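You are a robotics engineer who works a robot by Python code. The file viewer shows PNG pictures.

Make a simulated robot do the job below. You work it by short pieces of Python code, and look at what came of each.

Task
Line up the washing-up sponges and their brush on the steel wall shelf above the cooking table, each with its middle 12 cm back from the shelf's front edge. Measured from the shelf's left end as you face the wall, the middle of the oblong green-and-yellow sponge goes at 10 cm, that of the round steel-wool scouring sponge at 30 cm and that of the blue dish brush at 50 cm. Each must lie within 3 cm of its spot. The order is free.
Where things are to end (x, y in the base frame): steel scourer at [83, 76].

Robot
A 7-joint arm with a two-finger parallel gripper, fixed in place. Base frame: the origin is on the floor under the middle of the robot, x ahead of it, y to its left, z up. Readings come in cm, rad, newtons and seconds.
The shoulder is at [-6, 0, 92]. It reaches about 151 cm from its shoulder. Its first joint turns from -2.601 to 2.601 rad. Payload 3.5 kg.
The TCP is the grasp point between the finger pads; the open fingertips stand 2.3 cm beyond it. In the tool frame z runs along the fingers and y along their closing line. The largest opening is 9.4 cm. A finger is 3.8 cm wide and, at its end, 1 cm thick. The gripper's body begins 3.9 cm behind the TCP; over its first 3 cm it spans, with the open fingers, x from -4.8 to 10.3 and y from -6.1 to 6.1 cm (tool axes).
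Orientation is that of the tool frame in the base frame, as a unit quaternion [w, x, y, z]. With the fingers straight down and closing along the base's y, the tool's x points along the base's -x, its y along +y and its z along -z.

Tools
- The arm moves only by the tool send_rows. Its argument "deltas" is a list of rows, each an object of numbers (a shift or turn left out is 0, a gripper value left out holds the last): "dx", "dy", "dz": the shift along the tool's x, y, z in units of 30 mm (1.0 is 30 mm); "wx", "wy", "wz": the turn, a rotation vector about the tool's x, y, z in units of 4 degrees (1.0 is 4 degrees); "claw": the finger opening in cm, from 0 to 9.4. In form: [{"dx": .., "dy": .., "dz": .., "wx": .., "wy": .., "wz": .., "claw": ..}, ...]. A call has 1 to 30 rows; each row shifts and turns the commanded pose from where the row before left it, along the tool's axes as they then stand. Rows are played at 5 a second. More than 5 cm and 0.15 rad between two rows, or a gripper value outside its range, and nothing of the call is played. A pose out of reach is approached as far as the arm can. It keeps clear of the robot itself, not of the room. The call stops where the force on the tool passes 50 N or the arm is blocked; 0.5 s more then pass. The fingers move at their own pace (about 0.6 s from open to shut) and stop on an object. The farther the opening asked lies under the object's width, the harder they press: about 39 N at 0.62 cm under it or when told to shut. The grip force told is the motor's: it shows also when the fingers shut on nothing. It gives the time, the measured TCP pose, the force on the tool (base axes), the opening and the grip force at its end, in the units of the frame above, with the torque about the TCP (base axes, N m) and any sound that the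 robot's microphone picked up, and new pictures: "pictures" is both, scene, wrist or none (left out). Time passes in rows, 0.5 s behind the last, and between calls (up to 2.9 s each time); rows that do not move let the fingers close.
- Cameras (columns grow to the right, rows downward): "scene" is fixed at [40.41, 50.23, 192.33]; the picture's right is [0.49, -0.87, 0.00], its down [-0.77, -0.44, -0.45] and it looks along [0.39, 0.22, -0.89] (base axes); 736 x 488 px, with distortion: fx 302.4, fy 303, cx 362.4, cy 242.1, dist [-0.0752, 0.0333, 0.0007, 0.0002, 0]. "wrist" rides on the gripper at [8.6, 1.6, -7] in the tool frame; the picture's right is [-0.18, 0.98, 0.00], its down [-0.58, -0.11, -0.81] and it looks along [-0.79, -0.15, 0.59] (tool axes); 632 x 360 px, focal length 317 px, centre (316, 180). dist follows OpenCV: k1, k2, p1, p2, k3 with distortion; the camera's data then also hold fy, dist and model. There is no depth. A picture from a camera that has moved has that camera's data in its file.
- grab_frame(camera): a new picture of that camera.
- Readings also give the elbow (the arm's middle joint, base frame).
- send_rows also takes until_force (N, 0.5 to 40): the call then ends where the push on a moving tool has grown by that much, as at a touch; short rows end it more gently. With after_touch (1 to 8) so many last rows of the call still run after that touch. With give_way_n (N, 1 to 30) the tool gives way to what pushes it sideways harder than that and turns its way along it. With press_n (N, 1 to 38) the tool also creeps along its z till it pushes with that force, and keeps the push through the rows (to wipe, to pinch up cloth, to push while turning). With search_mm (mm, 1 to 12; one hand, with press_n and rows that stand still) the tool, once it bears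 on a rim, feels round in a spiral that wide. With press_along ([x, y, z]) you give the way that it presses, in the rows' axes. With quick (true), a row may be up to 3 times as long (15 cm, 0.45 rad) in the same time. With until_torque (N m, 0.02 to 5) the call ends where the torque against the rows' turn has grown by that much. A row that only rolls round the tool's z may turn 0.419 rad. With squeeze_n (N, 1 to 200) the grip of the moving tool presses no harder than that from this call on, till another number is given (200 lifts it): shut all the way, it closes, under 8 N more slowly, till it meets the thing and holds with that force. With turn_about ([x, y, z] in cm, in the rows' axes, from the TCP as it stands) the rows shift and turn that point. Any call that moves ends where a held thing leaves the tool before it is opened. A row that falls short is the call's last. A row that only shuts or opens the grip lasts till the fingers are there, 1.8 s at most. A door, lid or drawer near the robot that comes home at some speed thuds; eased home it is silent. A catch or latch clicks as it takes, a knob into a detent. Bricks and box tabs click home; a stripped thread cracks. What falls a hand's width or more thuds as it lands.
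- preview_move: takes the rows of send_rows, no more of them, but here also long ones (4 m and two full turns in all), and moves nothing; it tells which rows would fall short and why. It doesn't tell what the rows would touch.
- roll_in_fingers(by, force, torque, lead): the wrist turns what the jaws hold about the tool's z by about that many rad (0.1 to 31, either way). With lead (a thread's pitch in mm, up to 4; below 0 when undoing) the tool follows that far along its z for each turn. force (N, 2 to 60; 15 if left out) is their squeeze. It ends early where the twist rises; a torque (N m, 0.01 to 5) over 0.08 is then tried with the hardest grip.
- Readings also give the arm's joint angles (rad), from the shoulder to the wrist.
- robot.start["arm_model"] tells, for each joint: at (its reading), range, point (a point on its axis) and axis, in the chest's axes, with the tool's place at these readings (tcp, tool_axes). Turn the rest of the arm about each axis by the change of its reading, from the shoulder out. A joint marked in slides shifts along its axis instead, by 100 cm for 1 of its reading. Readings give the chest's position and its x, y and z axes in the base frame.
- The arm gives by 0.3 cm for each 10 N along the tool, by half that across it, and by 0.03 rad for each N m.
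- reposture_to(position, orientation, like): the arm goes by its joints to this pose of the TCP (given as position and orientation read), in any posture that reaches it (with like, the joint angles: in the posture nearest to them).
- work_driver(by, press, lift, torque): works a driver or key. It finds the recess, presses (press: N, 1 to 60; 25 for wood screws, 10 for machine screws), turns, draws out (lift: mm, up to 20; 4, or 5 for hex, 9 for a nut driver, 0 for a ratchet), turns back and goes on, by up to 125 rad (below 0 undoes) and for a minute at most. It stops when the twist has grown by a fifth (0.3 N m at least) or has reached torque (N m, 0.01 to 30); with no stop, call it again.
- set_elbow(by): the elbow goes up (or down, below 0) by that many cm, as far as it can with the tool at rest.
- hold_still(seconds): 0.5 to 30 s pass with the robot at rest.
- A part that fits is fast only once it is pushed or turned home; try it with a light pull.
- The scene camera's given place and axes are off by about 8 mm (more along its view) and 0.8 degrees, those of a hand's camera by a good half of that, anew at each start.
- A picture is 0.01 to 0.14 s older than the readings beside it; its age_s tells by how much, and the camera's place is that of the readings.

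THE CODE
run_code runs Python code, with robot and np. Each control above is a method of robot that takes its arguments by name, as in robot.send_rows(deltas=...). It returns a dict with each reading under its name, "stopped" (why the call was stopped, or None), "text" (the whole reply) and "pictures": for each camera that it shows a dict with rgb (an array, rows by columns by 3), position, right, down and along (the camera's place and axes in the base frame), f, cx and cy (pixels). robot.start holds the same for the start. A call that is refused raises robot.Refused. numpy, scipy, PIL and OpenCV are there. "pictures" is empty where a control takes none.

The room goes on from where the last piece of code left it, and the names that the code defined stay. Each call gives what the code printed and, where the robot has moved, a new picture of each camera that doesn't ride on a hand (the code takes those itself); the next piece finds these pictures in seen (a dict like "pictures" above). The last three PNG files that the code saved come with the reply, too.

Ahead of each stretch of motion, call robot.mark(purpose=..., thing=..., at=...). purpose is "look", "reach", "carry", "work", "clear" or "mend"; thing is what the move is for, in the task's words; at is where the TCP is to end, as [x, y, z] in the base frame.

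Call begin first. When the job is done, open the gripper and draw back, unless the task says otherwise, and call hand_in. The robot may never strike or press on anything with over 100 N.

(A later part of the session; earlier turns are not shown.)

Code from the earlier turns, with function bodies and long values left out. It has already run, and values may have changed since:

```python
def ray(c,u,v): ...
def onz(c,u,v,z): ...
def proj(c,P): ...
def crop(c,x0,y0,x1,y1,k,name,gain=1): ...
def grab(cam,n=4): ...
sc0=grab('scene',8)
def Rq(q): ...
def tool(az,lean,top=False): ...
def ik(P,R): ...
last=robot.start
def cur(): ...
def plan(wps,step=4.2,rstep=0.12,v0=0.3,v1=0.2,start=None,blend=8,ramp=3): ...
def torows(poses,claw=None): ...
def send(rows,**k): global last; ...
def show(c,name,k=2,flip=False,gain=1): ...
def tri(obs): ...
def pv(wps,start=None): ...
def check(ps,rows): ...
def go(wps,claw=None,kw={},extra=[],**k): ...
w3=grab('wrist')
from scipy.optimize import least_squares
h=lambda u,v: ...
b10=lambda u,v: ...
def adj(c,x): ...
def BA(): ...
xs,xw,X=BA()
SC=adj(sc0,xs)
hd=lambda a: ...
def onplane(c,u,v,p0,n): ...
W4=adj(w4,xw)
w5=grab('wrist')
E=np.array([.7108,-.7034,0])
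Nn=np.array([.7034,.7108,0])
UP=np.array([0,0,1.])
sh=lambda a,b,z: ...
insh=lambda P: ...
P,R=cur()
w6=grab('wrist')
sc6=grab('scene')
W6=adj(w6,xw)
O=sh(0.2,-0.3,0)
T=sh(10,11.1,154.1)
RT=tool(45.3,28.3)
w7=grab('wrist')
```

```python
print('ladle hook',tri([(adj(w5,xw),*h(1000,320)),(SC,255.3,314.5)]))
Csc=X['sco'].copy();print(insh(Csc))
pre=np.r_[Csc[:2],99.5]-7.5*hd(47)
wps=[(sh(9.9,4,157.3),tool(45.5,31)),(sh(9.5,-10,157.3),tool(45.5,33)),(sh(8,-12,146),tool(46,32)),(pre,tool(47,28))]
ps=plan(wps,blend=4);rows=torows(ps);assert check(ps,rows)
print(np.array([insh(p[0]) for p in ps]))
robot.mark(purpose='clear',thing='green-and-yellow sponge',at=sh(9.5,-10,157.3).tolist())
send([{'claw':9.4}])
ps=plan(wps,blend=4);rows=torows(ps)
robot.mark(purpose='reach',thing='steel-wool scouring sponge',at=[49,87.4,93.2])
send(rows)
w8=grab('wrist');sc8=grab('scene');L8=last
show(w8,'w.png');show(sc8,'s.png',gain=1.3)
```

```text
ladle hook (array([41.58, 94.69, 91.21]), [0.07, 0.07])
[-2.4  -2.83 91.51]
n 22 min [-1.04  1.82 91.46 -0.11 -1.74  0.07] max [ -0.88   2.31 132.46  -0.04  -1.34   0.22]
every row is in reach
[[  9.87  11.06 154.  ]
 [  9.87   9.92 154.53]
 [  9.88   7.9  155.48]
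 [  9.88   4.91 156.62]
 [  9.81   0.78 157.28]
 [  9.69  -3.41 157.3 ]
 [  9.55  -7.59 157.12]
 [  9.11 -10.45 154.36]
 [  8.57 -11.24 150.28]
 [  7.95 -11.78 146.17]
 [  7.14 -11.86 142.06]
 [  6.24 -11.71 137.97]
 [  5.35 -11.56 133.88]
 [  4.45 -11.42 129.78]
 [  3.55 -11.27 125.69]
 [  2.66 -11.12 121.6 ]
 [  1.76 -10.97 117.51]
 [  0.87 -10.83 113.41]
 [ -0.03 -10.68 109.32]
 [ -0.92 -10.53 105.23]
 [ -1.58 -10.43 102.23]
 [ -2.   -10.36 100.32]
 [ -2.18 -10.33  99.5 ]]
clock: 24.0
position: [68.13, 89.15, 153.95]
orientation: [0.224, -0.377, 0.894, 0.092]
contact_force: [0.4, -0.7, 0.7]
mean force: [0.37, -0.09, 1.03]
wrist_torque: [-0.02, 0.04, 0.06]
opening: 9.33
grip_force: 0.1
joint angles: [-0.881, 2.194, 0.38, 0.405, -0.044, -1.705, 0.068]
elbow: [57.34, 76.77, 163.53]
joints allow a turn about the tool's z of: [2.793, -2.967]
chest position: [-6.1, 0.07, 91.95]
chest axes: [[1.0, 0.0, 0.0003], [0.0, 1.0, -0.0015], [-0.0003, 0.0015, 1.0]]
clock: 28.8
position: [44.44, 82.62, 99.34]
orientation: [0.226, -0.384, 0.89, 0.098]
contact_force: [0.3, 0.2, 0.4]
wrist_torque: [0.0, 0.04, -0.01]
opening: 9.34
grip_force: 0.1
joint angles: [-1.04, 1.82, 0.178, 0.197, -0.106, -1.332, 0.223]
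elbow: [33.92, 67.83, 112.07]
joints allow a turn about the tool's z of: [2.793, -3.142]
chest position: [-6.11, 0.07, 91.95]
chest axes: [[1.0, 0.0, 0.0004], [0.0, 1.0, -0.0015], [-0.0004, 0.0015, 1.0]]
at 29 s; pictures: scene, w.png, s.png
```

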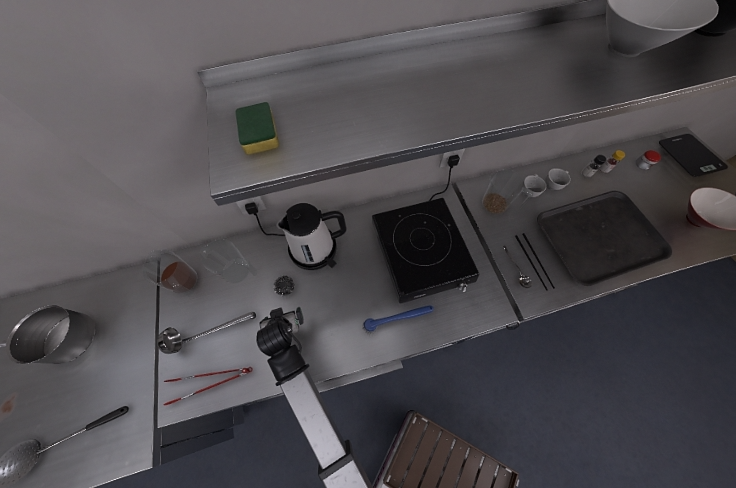

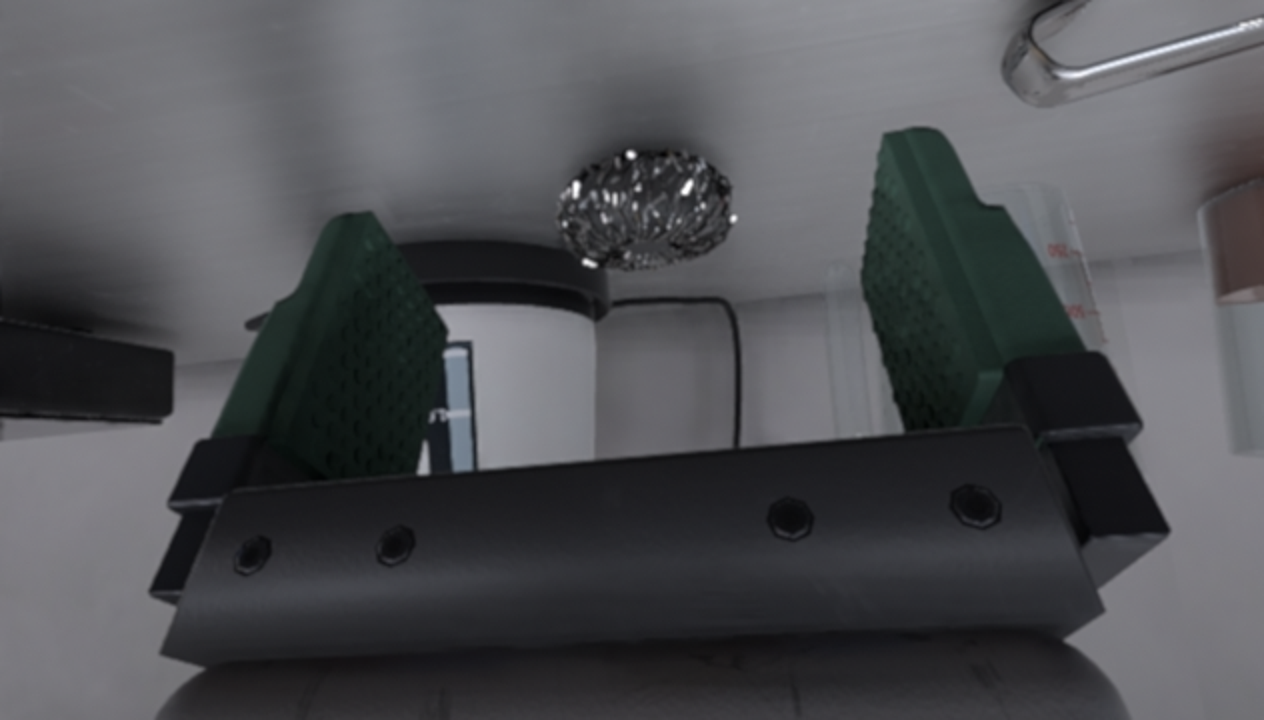

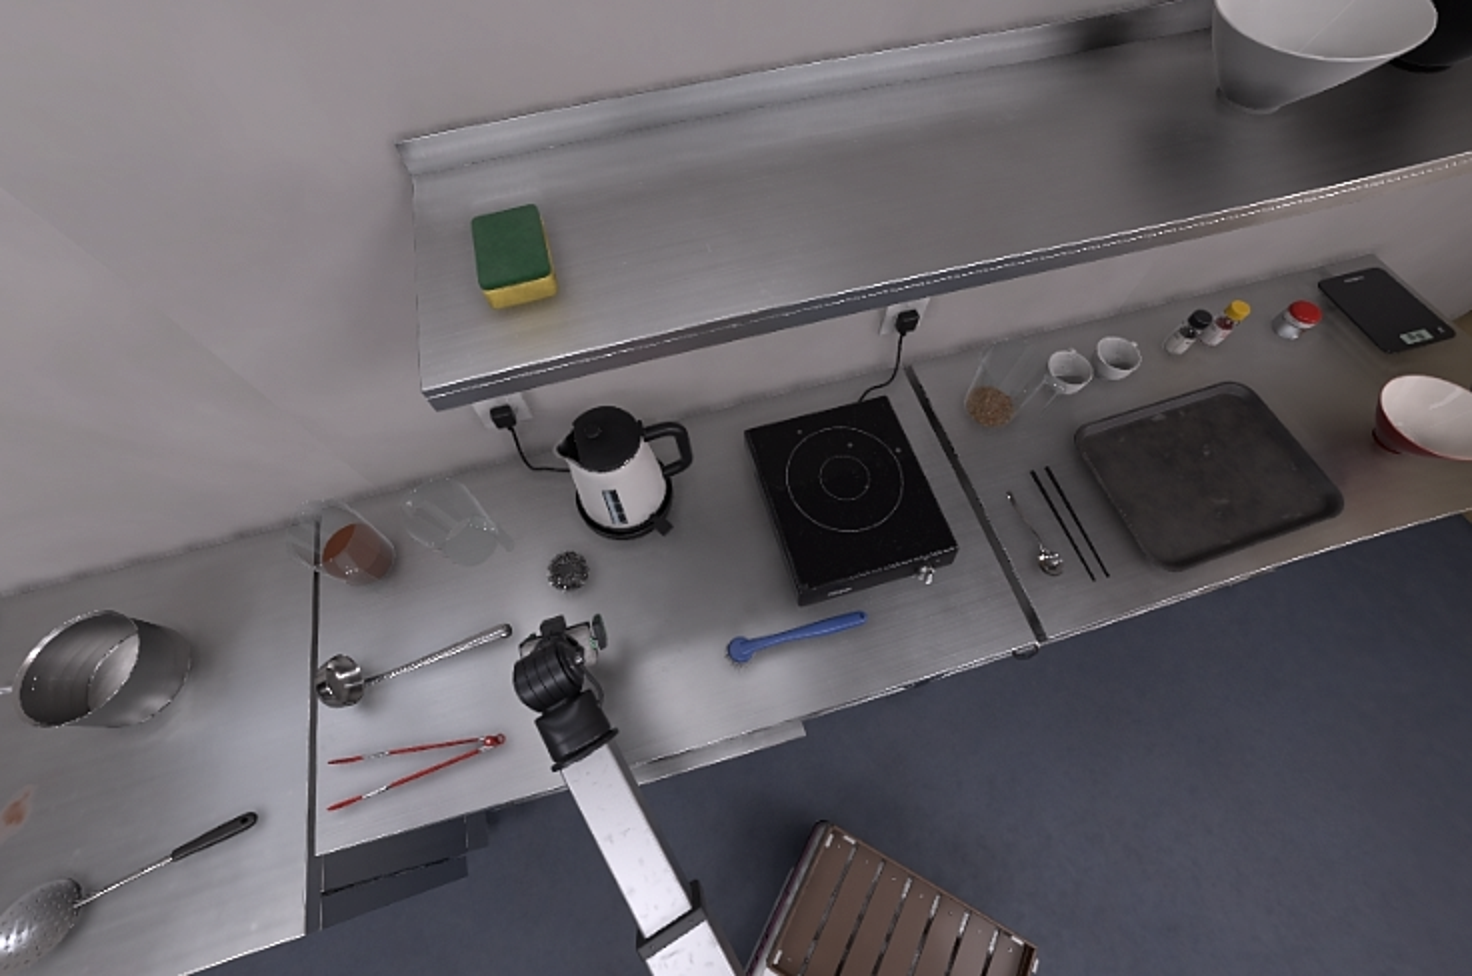

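```python
W8=adj(w8,xw)
print('sponge',np.mean([insh(onz(SC,*h(*q),154)) for q in [(470,217),(537,203),(552,274),(480,292)]],0))
Csc,err=tri([(W8,*h(645,210)),(SC,*h(568.5,570.5))]);print(Csc,err,insh(Csc))
o,d=ray(W8,*h(645,210))
a,b,c,dd=[onplane(W8,*h(*q),Csc,d) for q in [(557,218),(734,202),(640,150),(650,270)]];print(np.linalg.norm(a-b),np.linalg.norm(c-dd))
print('kettle base',[onz(SC,*h(*q),91) for q in [(578,510),(595,532),(625,540),(672,495)]])
print('jug',[onz(SC,*h(*q),90) for q in [(470,540),(497,540),(470,565)]],[onz(SC,*h(511,547),z) for z in (92,96,100)])
w9=grab('wrist');sc9=grab('scene')
print(np.abs(w9['rgb'].astype(int)-w8['rgb'])[70:140,270:375].mean())
df=np.abs(sc9['rgb'].astype(int)-sc0['rgb']).astype(np.uint8)
show({'rgb':df},'d.png',gain=4)
crop(sc9,180,190,350,340,7,'a.png',1.7);crop(w9,250,50,632,240,4,'w.png',1.4)
```

```text
sponge [  9.8  11.5 154. ]
[55.05 92.15 91.34] [0.0, 0.0] [-1.43  4.12 91.34]
7.4172081068711755 4.89868020891241
kettle base [array([65.49, 97.66, 91.  ]), array([63.45, 92.37, 91.  ]), array([64.85, 86.72, 91.  ]), array([76.62, 84.02, 91.  ])]
jug [array([ 50.89, 112.24,  90.  ]), array([ 53.41, 107.78,  90.  ]), array([ 47.13, 109.07,  90.  ])] [array([ 53.36, 103.57,  92.  ]), array([ 52.84, 101.45,  96.  ]), array([ 52.31,  99.33, 100.  ])]
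3.6131065759637186
at 29 s; pictures: d.png, a.png, w.png
```

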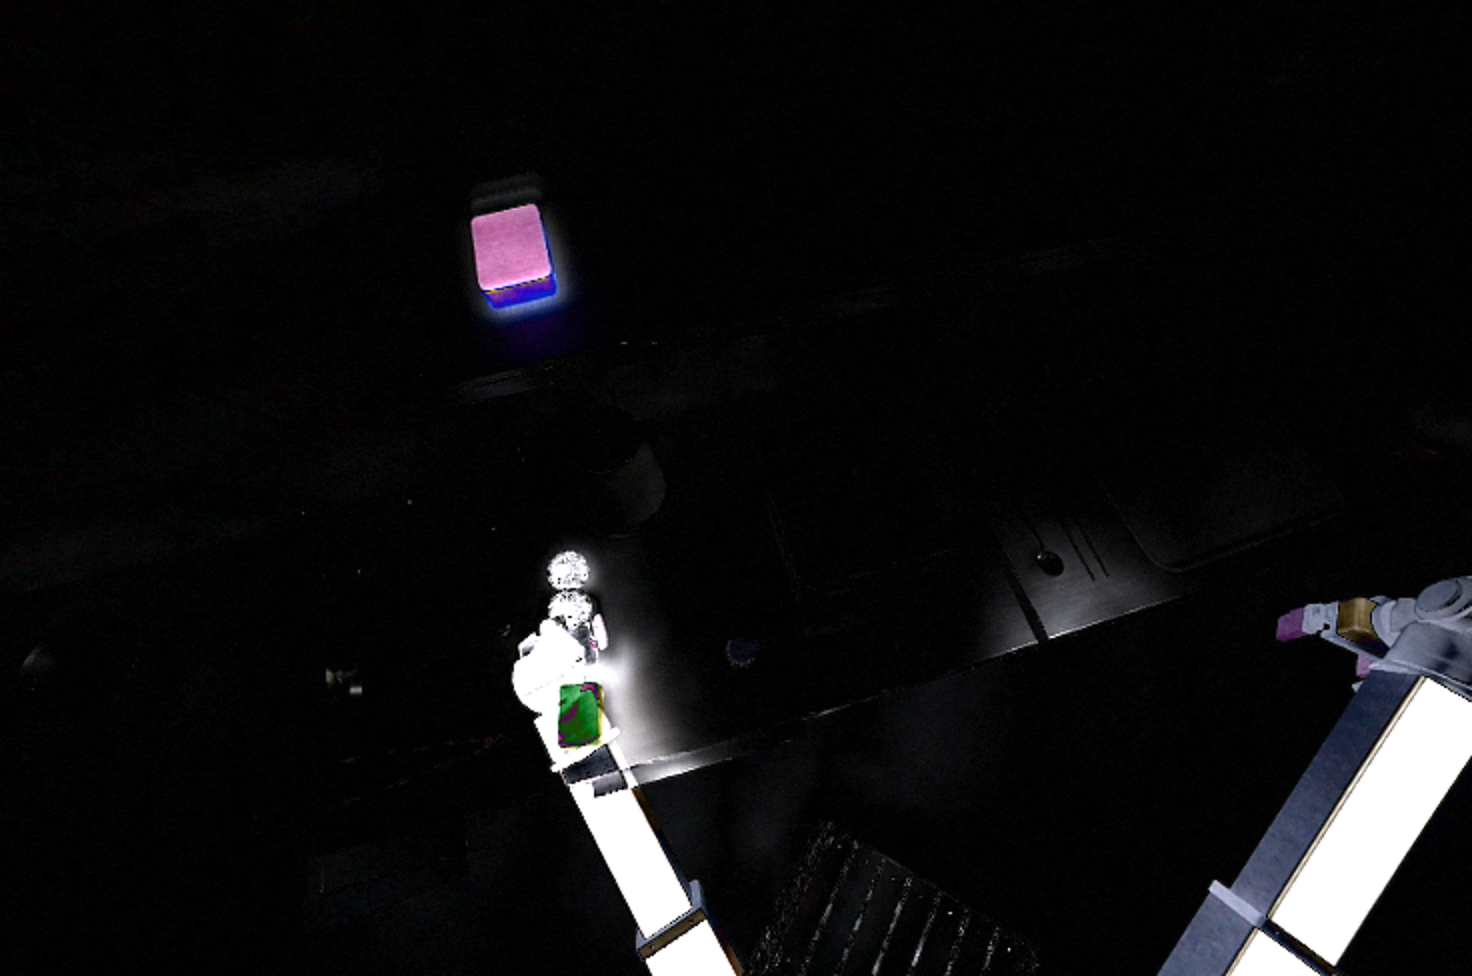

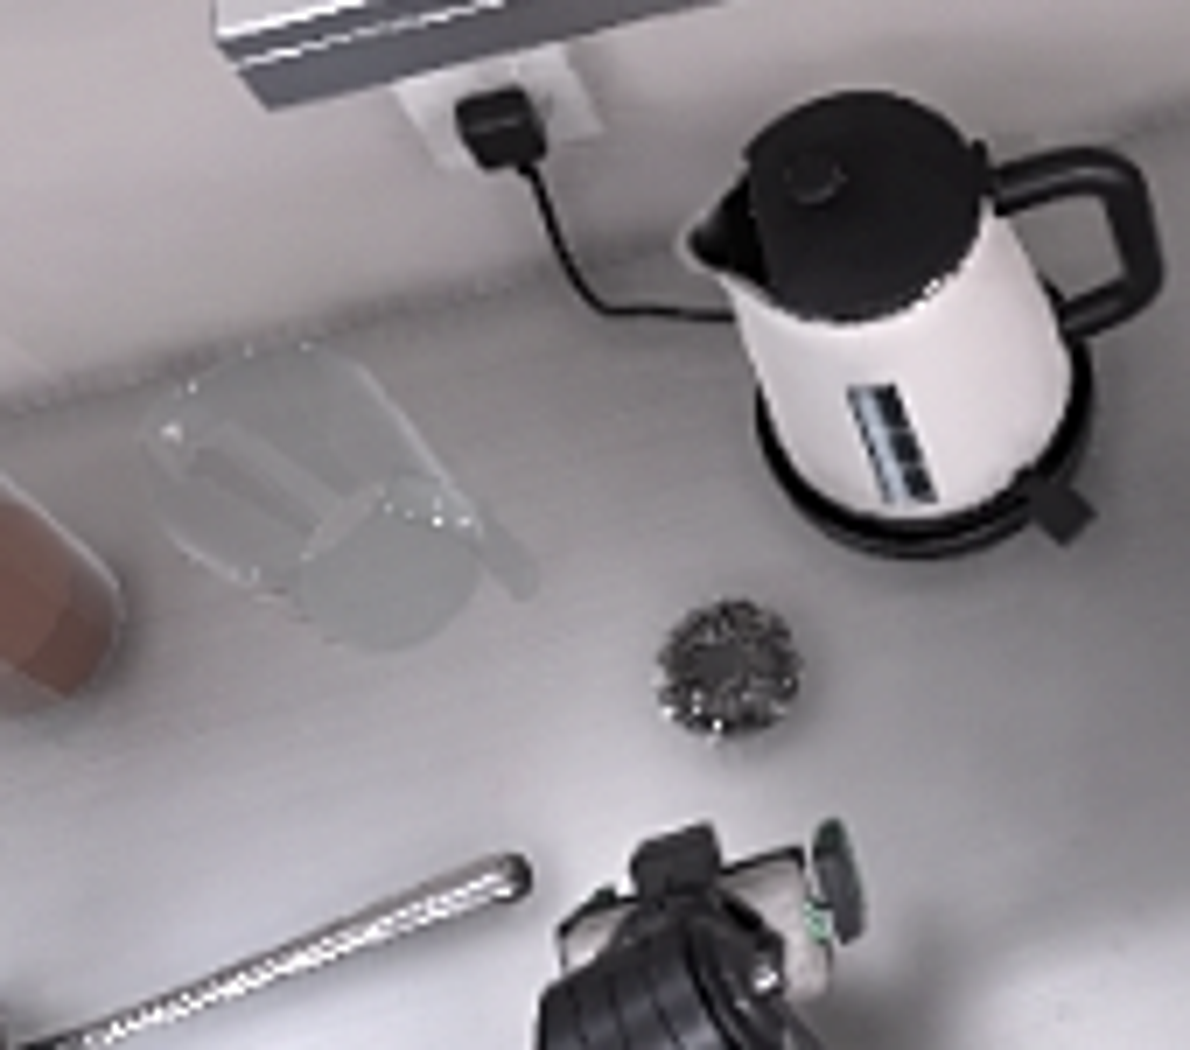

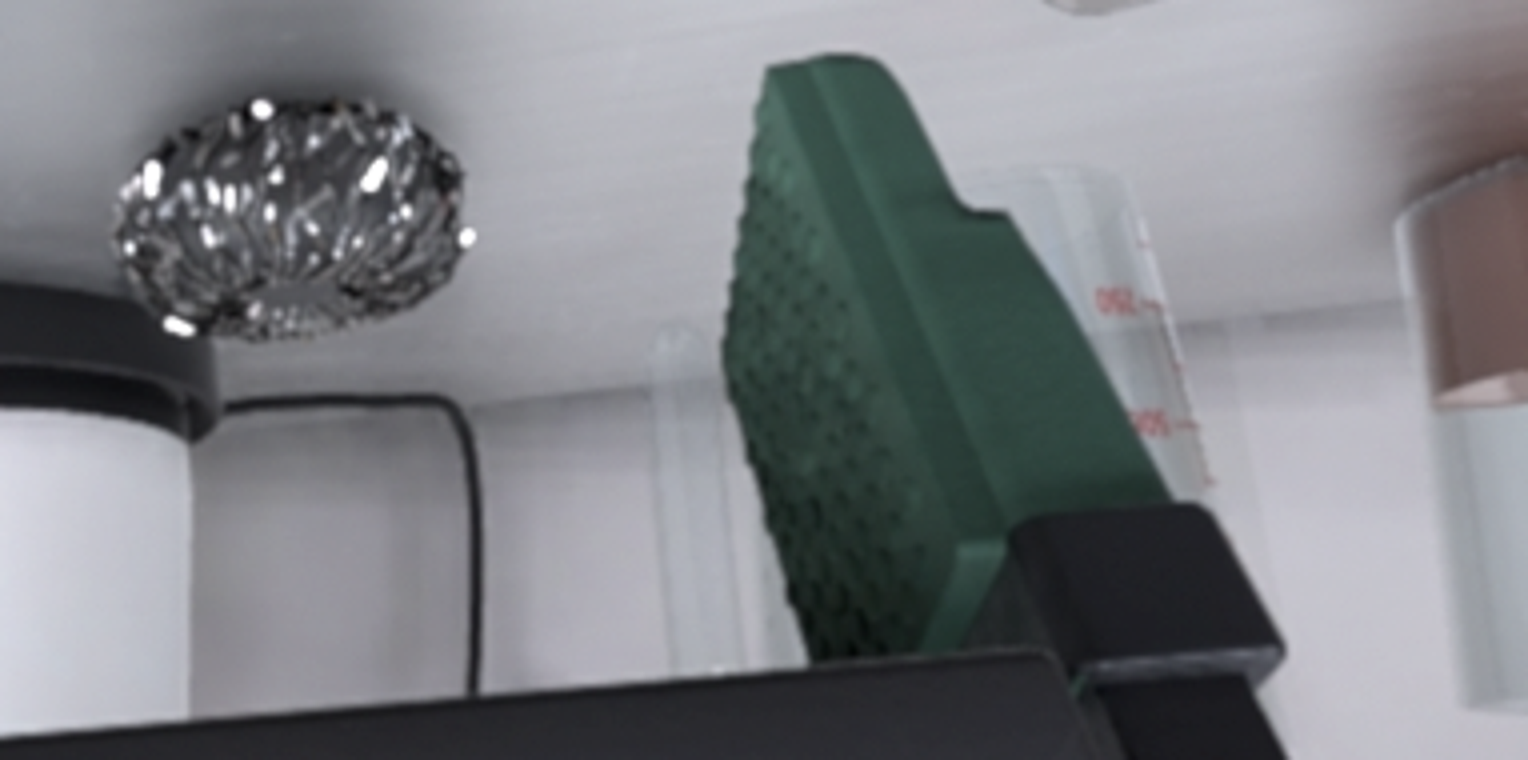

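```python
print('jug handle',tri([(adj(w9,xw),419,131),(SC,254.3,274)]))
Csc=np.array([54.85,91.9,91.7])
G=np.r_[Csc[:2],93.3]-0.6*hd(43);RG=tool(43,28.5)
robot.mark(purpose='reach',thing='steel-wool scouring sponge',at=G.tolist())
go([(G+[0,0,1.8]-2.5*hd(43),RG),(G,RG)],step=2.8,blend=2,ramp=2.5,v1=0.15)
w10=grab('wrist');sc10=grab('scene');show(w10,'w.png');crop(sc10,220,220,350,340,8,'a.png',1.7)
```

```text
jug handle (array([ 53.04, 102.98,  93.01]), [0.26, 0.26])
n 9 min [-1.04  1.73 91.49 -0.13 -1.33  0.23] max [ -1.01   1.82 102.92  -0.11  -1.25   0.27]
every row is in reach
clock: 31.3
position: [54.5, 91.39, 93.36]
orientation: [0.228, -0.356, 0.902, 0.087]
contact_force: [0.3, 0.0, -0.2]
wrist_torque: [0.01, -0.01, 0.0]
opening: 9.34
grip_force: 0.0
joint angles: [-1.005, 1.733, 0.236, 0.255, -0.126, -1.257, 0.262]
elbow: [43.15, 77.32, 106.96]
joints allow a turn about the tool's z of: [2.618, -3.142]
chest position: [-6.1, 0.08, 91.95]
chest axes: [[1.0, 0.0, 0.0004], [0.0, 1.0, -0.0016], [-0.0004, 0.0016, 1.0]]
at 31 s; pictures: scene, w.png, a.png
```

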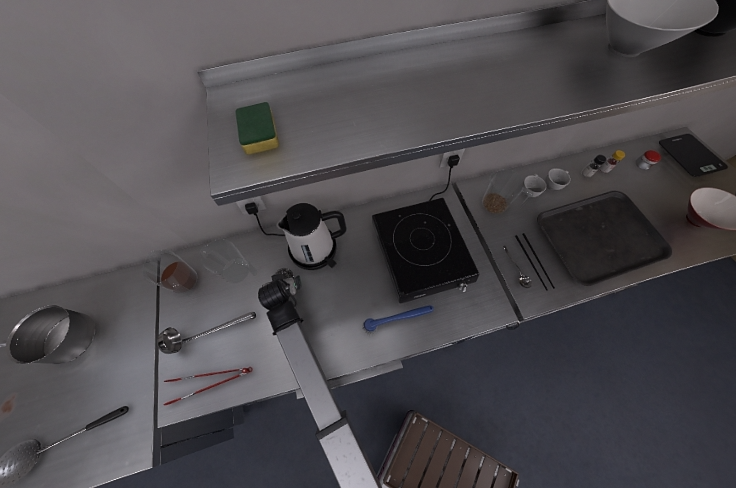

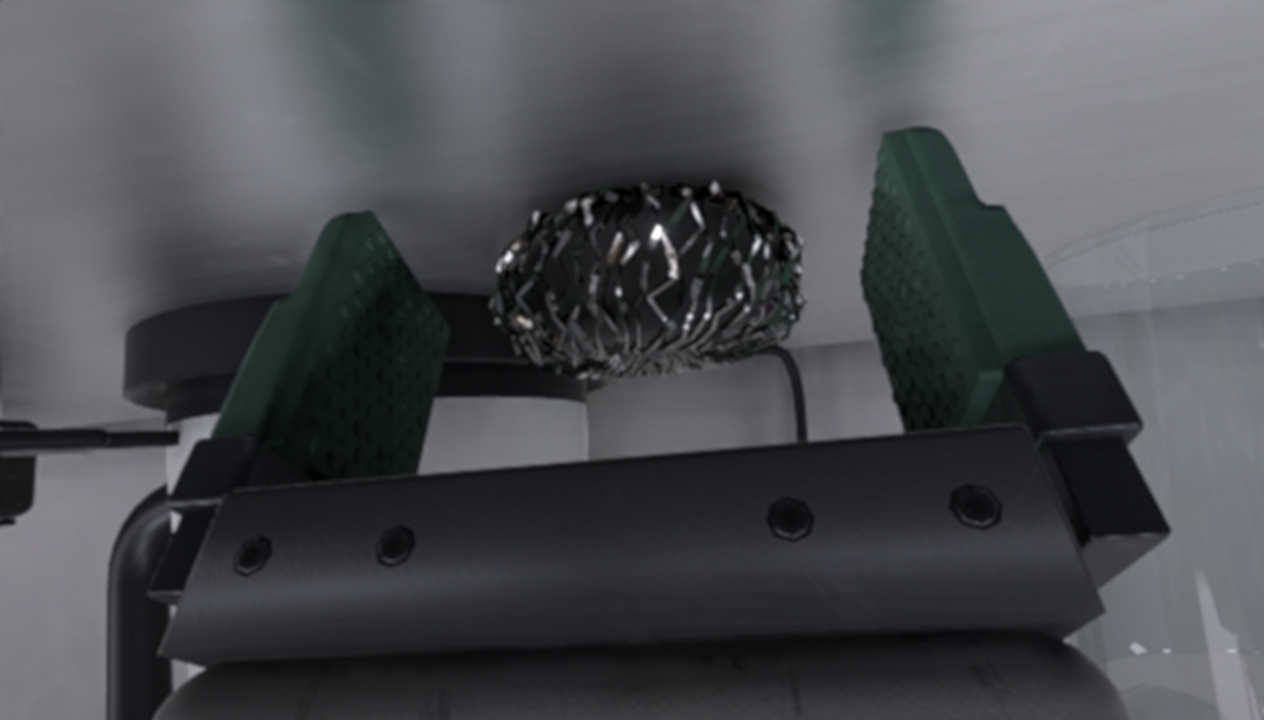

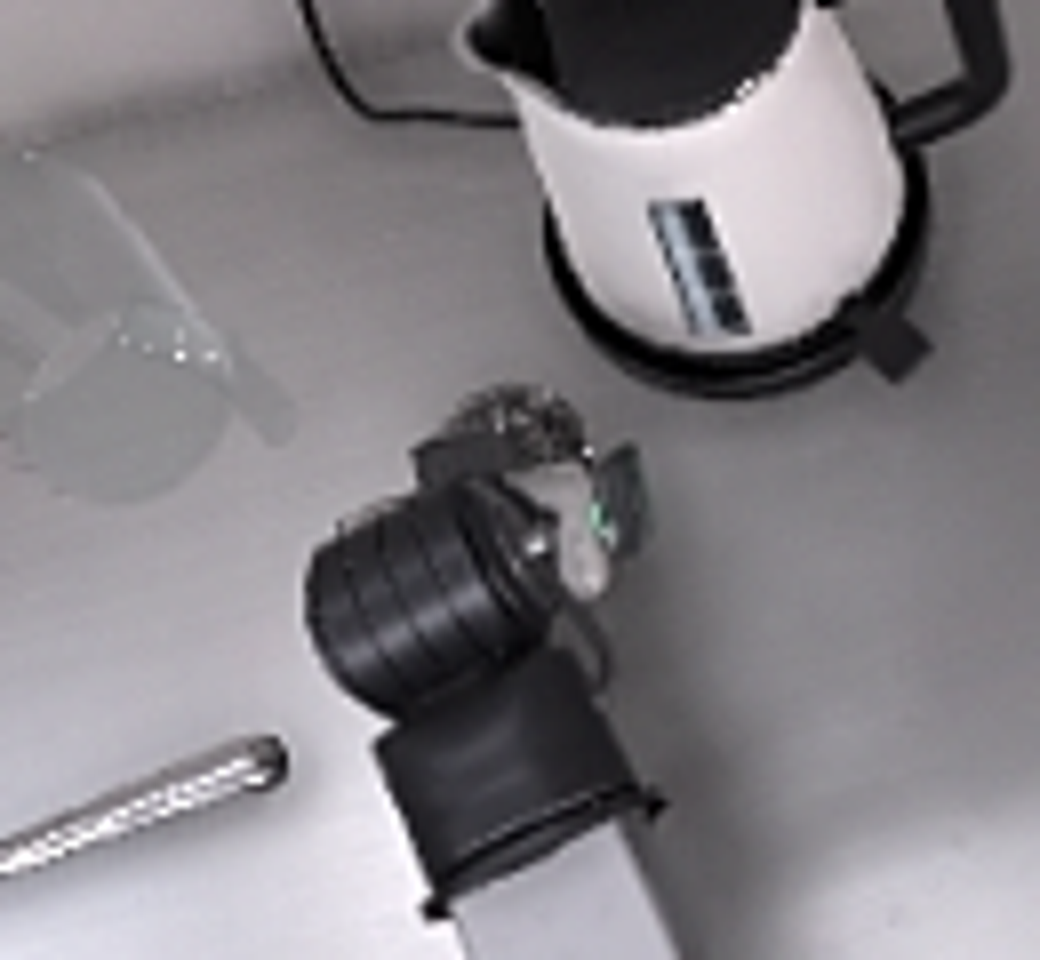

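```python
last=robot.hold_still(seconds=1.0);print(last['text'])
w11=grab('wrist');sc11=grab('scene');show(w11,'w.png');crop(sc11,220,220,350,340,8,'a.png',1.7)
W11=adj(w11,xw)
o,d1=ray(W11,*h(493,300));_,d2=ray(W11,*h(805,268));d=(d1+d2)/np.linalg.norm(d1+d2);ang=np.arccos(d1@d2)/2
for D in (7.2,7.4,7.6):
    C=o+d*D/2/np.sin(ang);print(C,(C-cur()[0])@hd(43),(C-cur()[0])@hd(133))
print(onz(SC,220+515/8-.5,220+383/8-.5,92),onz(SC,180+733/7-.5,190+598/7-.5,92))
kb=np.array([onz(SC,220+u/8-.5,220+v/8-.5,z) for u,v,z in [(545,225,92),(570,310,91.5),(640,372,90.3),(740,398,90),(830,378,90),(930,230,91)]])
o_=least_squares(lambda x:np.linalg.norm(kb[:,:2]-x[:2],axis=1)-x[2],[72,91,8]);print(o_.x,o_.fun);KB=o_.x
```

```text
clock: 32.3
position: [54.48, 91.4, 93.36]
orientation: [0.228, -0.356, 0.902, 0.087]
contact_force: [0.6, 0.6, 0.8]
mean force: [-0.09, -0.14, 0.22]
wrist_torque: [-0.02, 0.01, 0.0]
opening: 9.34
grip_force: 0.0
joint angles: [-1.005, 1.733, 0.236, 0.255, -0.126, -1.257, 0.262]
elbow: [43.15, 77.32, 106.96]
chest position: [-6.1, 0.08, 91.95]
chest axes: [[1.0, 0.0, 0.0004], [0.0, 1.0, -0.0016], [-0.0004, 0.0016, 1.0]]
[57.01 94.02 91.46] 3.6377490506568146 0.19176778191291094
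[57.33 94.26 91.35] 4.040537347336163 0.1474092757686749
[57.66 94.51 91.24] 4.443325644015521 0.10305076962444906
[60.32 95.83 92.  ] [58.03 94.02 92.  ]
[72.78 92.04  9.  ] [ 0.01  0.09 -0.15 -0.05  0.15 -0.06]
at 32 s; pictures: scene, w.png, a.png
```

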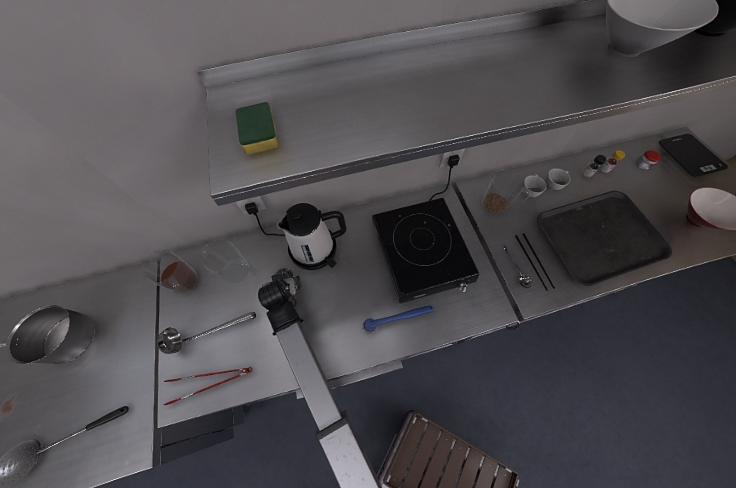

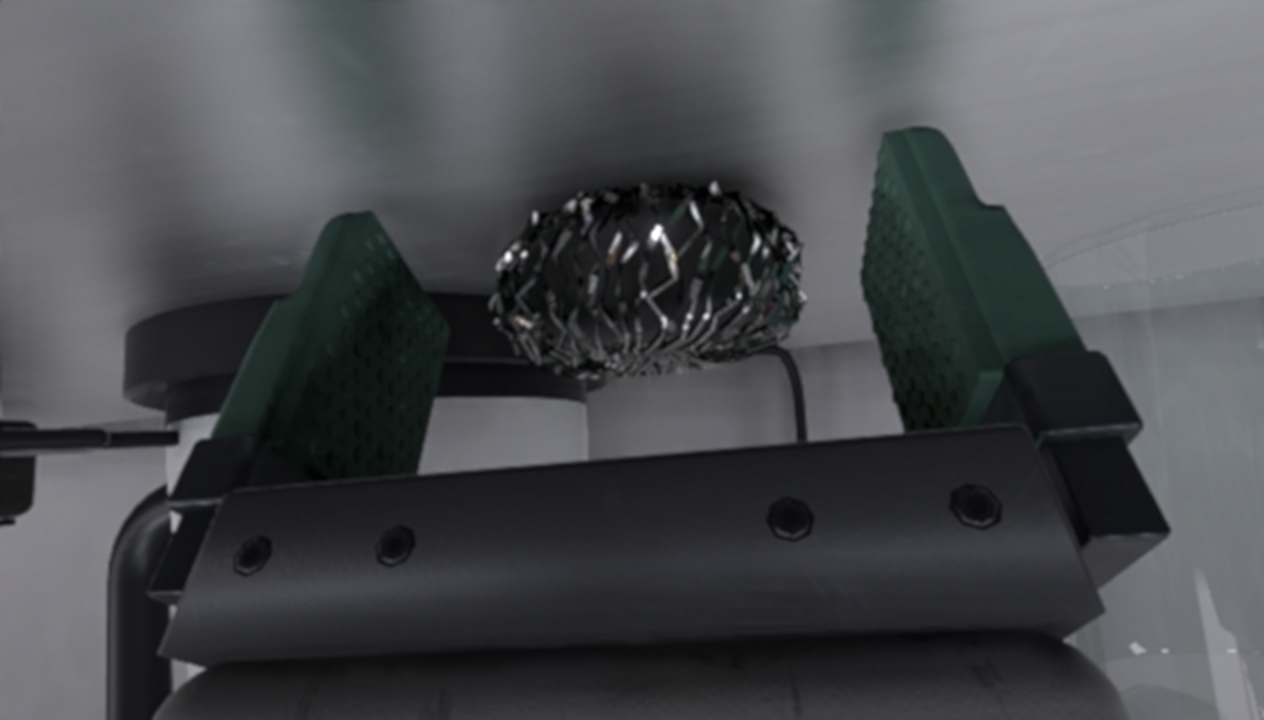

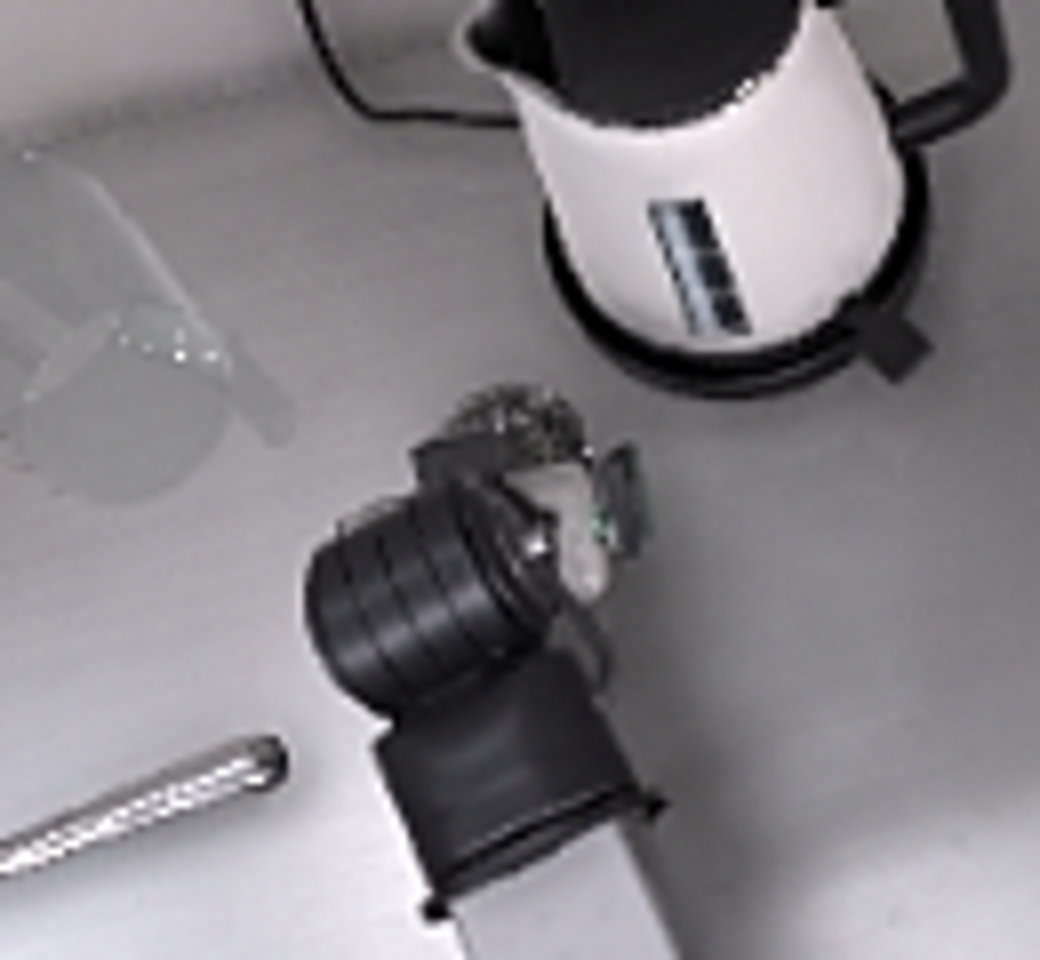

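```python
W3=adj(w3,xw)
T_=[(W11,125,365),(W11,607,385),(W8,610,300),(W3,528,350),(W3,727,335),(W4,507,412)]
def rr(x):
    r=[]
    for c,u,v in T_:
        o,d=ray(c,*h(u,v));d=d[:2]/np.linalg.norm(d[:2]);q=x[:2]-o[:2];r.append(abs(q[0]*d[1]-q[1]*d[0])-x[2])
    return r
o_=least_squares(rr,KB);print(o_.x,o_.fun);KB2=o_.x
Csc=np.array([57.15,94.1,91.7])
G=np.r_[Csc[:2],93.2]-0.7*hd(39);RG=tool(39,28.5)
cn=G+RG@np.array([-1.9,-5.8,2.3]);gap=[np.linalg.norm(cn[:2]-k[:2])-k[2] for k in (KB,KB2)];print(cn,gap)
assert min(gap)>0.7
robot.mark(purpose='reach',thing='steel-wool scouring sponge',at=G.tolist())
go([(G,RG)],step=1.3,rstep=0.05,ramp=2)
w12=grab('wrist');sc12=grab('scene');show(w12,'w.png');crop(sc12,220,220,350,340,8,'a.png',1.7)
```

```text
[73.04 92.17  9.02] [-0.01 -0.07 -0.06 -0.07  0.13  0.08]
[62.41 90.89 92.09] [np.float64(1.4384102537339487), np.float64(1.6872717824587014)]
n 5 min [ -1.01   1.72 102.98  -0.16  -1.26   0.26] max [ -1.     1.73 106.03  -0.13  -1.25   0.34]
every row is in reach
clock: 33.8
position: [56.44, 93.69, 93.17]
orientation: [0.233, -0.326, 0.912, 0.084]
contact_force: [0.6, 0.3, 0.0]
wrist_torque: [0.0, -0.01, 0.01]
opening: 9.34
grip_force: 0.1
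joint angles: [-1.005, 1.728, 0.25, 0.269, -0.159, -1.251, 0.333]
elbow: [44.86, 79.86, 106.66]
joints allow a turn about the tool's z of: [2.618, -3.316]
chest position: [-6.1, 0.08, 91.95]
chest axes: [[1.0, 0.0, 0.0004], [0.0, 1.0, -0.0017], [-0.0004, 0.0017, 1.0]]
at 34 s; pictures: scene, w.png, a.png
```

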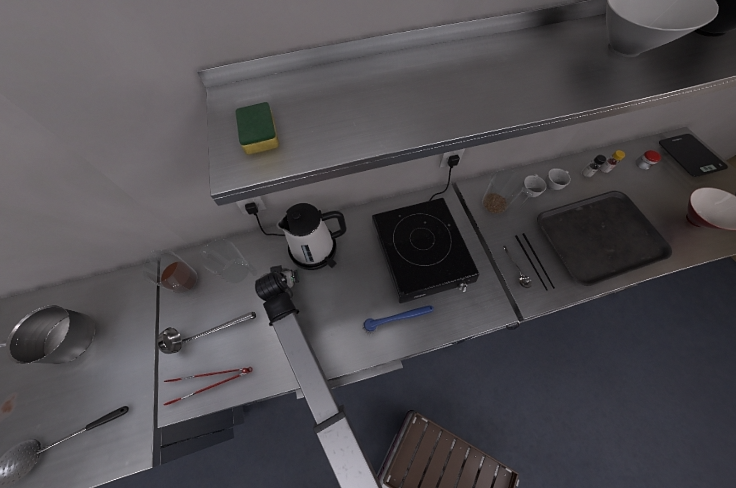

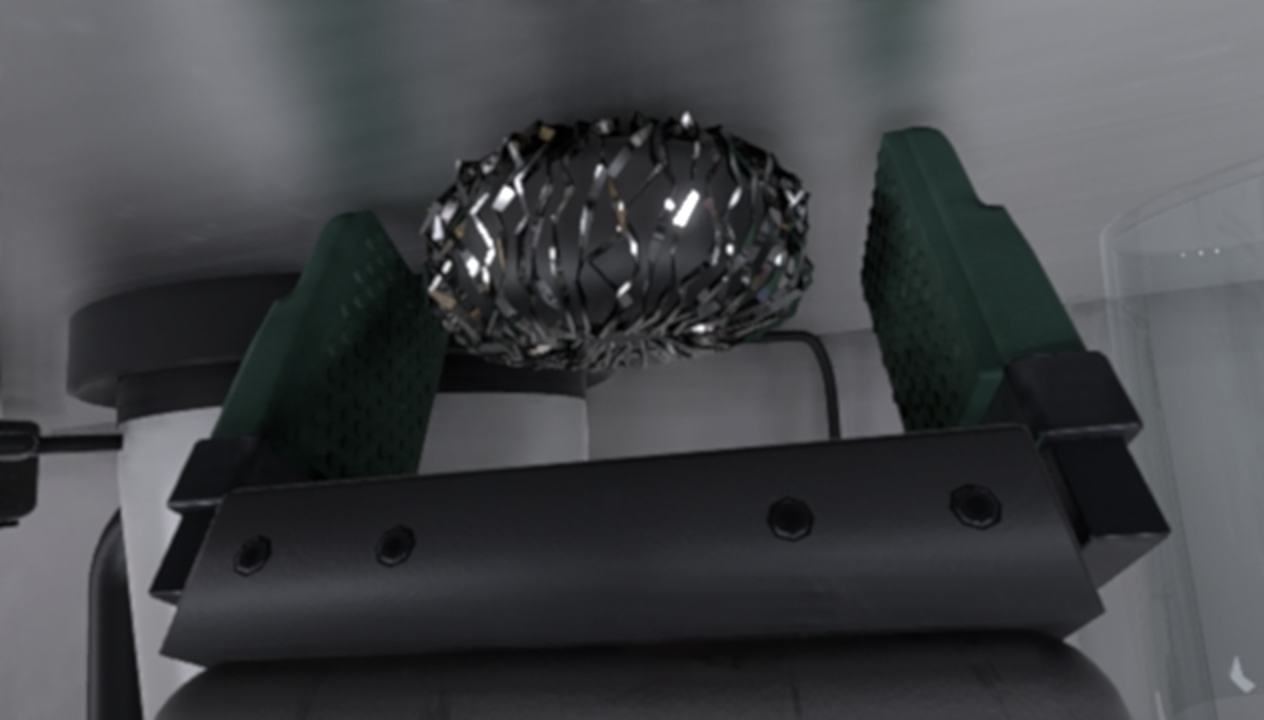

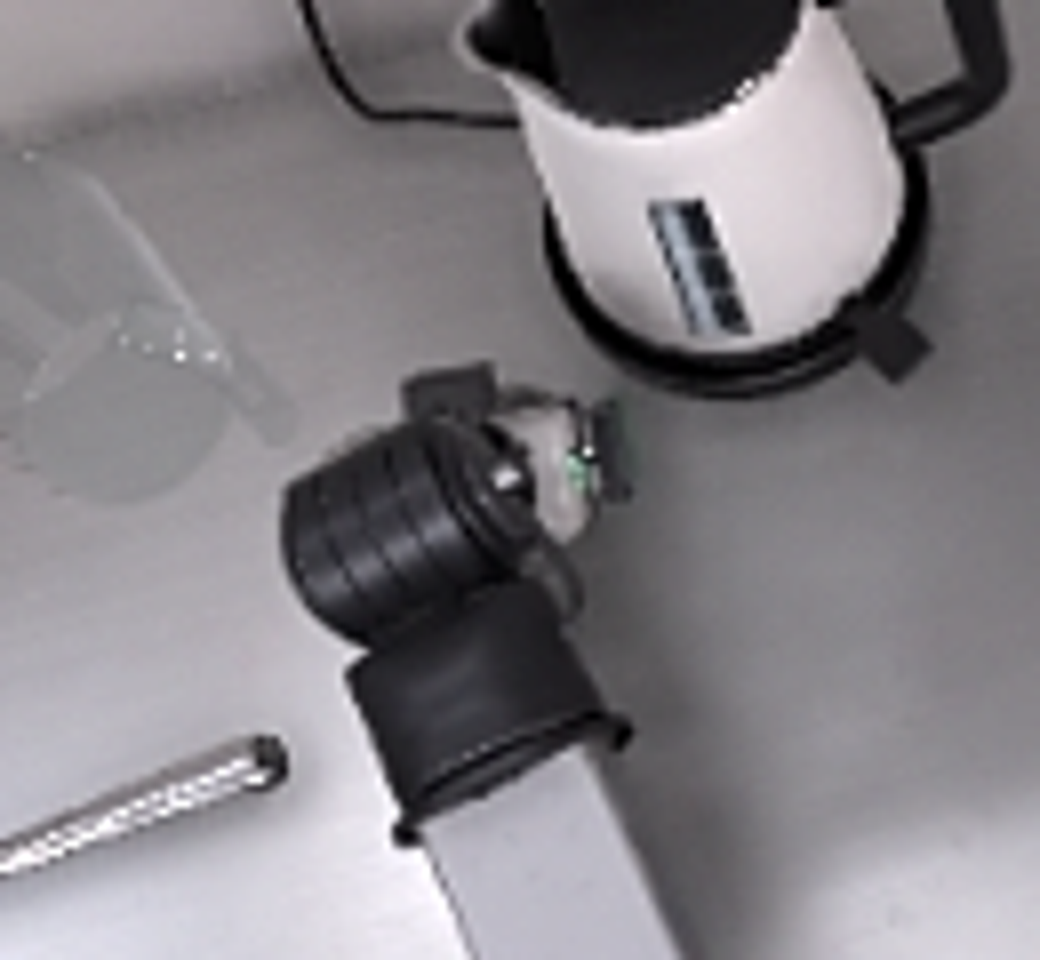

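```python
W12=adj(w12,xw)
o2,d1=ray(W12,*h(422,265));_,d2=ray(W12,*h(813,225));dd=(d1+d2)/np.linalg.norm(d1+d2);ang2=np.arccos(d1@d2)/2
for D in (7.0,7.2,7.4):
    C=o2+dd*D/2/np.sin(ang2);print(C,o+d*D/2/np.sin(ang),(C-cur()[0])@hd(39),(C-cur()[0])@hd(129))
assert (C-cur()[0])@hd(39)<1.7
send([{'claw':0}],squeeze_n=10)
Gs=cur()
w13=grab('wrist');show(w13,'w.png')
```

```text
[57.03 93.77 91.23] [56.68 93.78 91.57] 0.5097233538757273 -0.3133028502441766
[57.31 93.93 91.12] [57.01 94.02 91.46] 0.8314768910129143 -0.36174755791979096
[57.59 94.1  91.01] [57.33 94.26 91.35] 1.1532304281501016 -0.41019226559540534
clock: 36.3
position: [56.46, 93.65, 93.22]
orientation: [0.232, -0.325, 0.913, 0.084]
contact_force: [-0.2, 0.5, 2.0]
mean force: [-0.04, 0.19, 0.84]
wrist_torque: [0.04, 0.02, 0.01]
opening: 6.65
grip_force: 8.4
joint angles: [-1.004, 1.728, 0.25, 0.269, -0.154, -1.25, 0.333]
elbow: [44.88, 79.83, 107.06]
joints allow a turn about the tool's z of: [2.618, -3.316]
chest position: [-6.11, 0.07, 91.95]
chest axes: [[1.0, 0.0, 0.0004], [0.0, 1.0, -0.0016], [-0.0004, 0.0016, 1.0]]
at 36 s; pictures: scene, w.png
```

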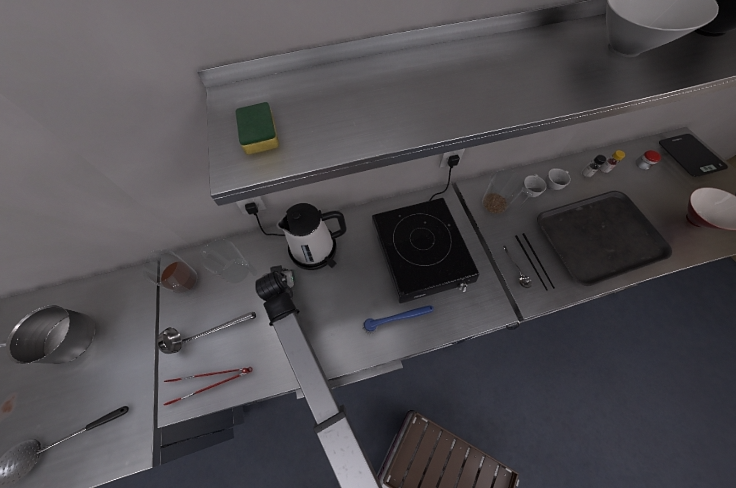

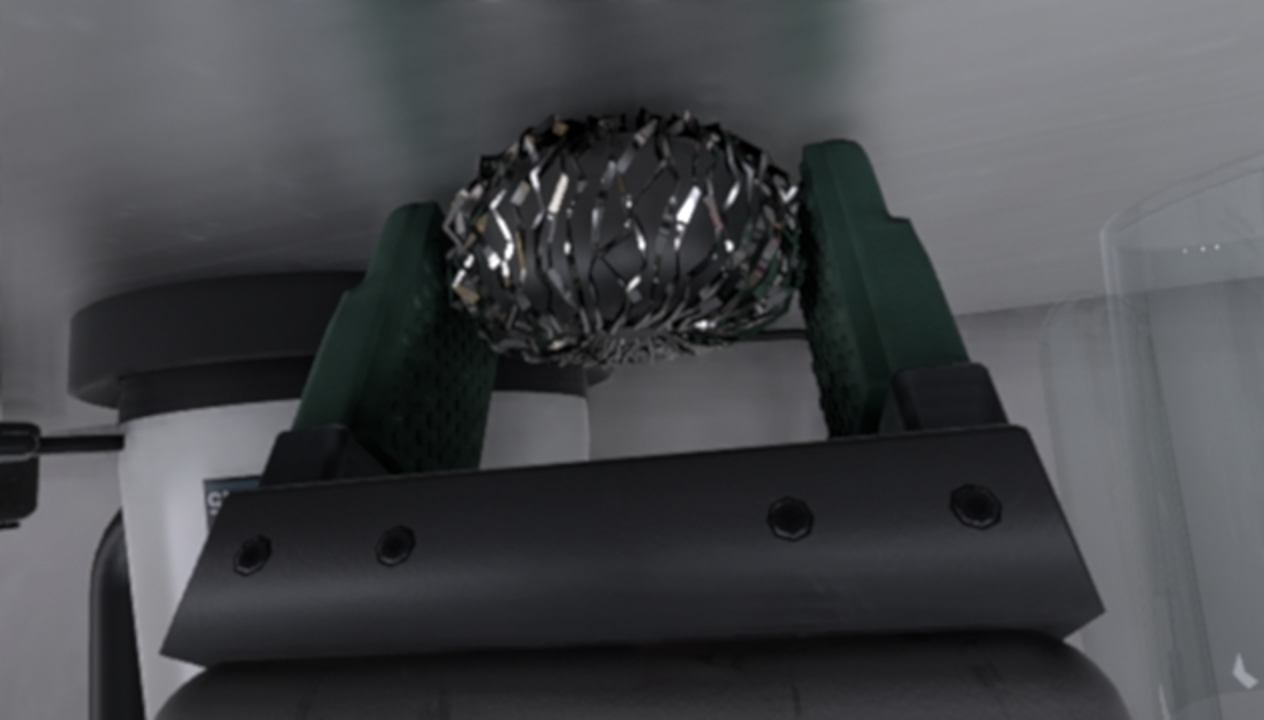

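```python
T=np.array([83,75.9,154.2])-0.7*hd(41);RT=tool(41,28.5)
robot.mark(purpose='carry',thing='steel-wool scouring sponge',at=T.tolist())
P,R=cur();print(insh(P))
go([(P+[0,0,5]-2*hd(45),R),(sh(3,-8,110),tool(40,29)),(sh(26,-11.5,150),tool(41,33)),(sh(29.3,-7.5,158),tool(41,34)),(sh(30,7,157.2),tool(41,31)),(T+[0,0,1.0],RT)],blend=4,v1=0.12,ramp=3.5)
print(insh(cur()[0]))
w14=grab('wrist');show(w14,'w.png')
```

```text
[-1.48  6.18 93.22]
n 27 min [-1.01  1.73 96.12 -0.16 -1.72 -0.02] max [ -0.69   2.3  133.38   0.01  -1.25   0.33]
every row is in reach
clock: 42.1
position: [82.53, 75.37, 155.09]
orientation: [0.23, -0.34, 0.907, 0.089]
contact_force: [-0.3, 0.1, 0.0]
wrist_torque: [0.02, 0.01, -0.02]
opening: 5.24
grip_force: 6.6
joint angles: [-0.702, 2.199, 0.389, 0.403, 0.012, -1.698, -0.01]
elbow: [70.04, 64.41, 164.7]
joints allow a turn about the tool's z of: [2.967, -2.967]
chest position: [-6.09, 0.06, 91.95]
chest axes: [[1.0, 0.0, 0.0002], [0.0, 1.0, -0.0014], [-0.0002, 0.0014, 1.0]]
[ 29.91  11.52 155.09]
at 42 s; pictures: scene, w.png
```

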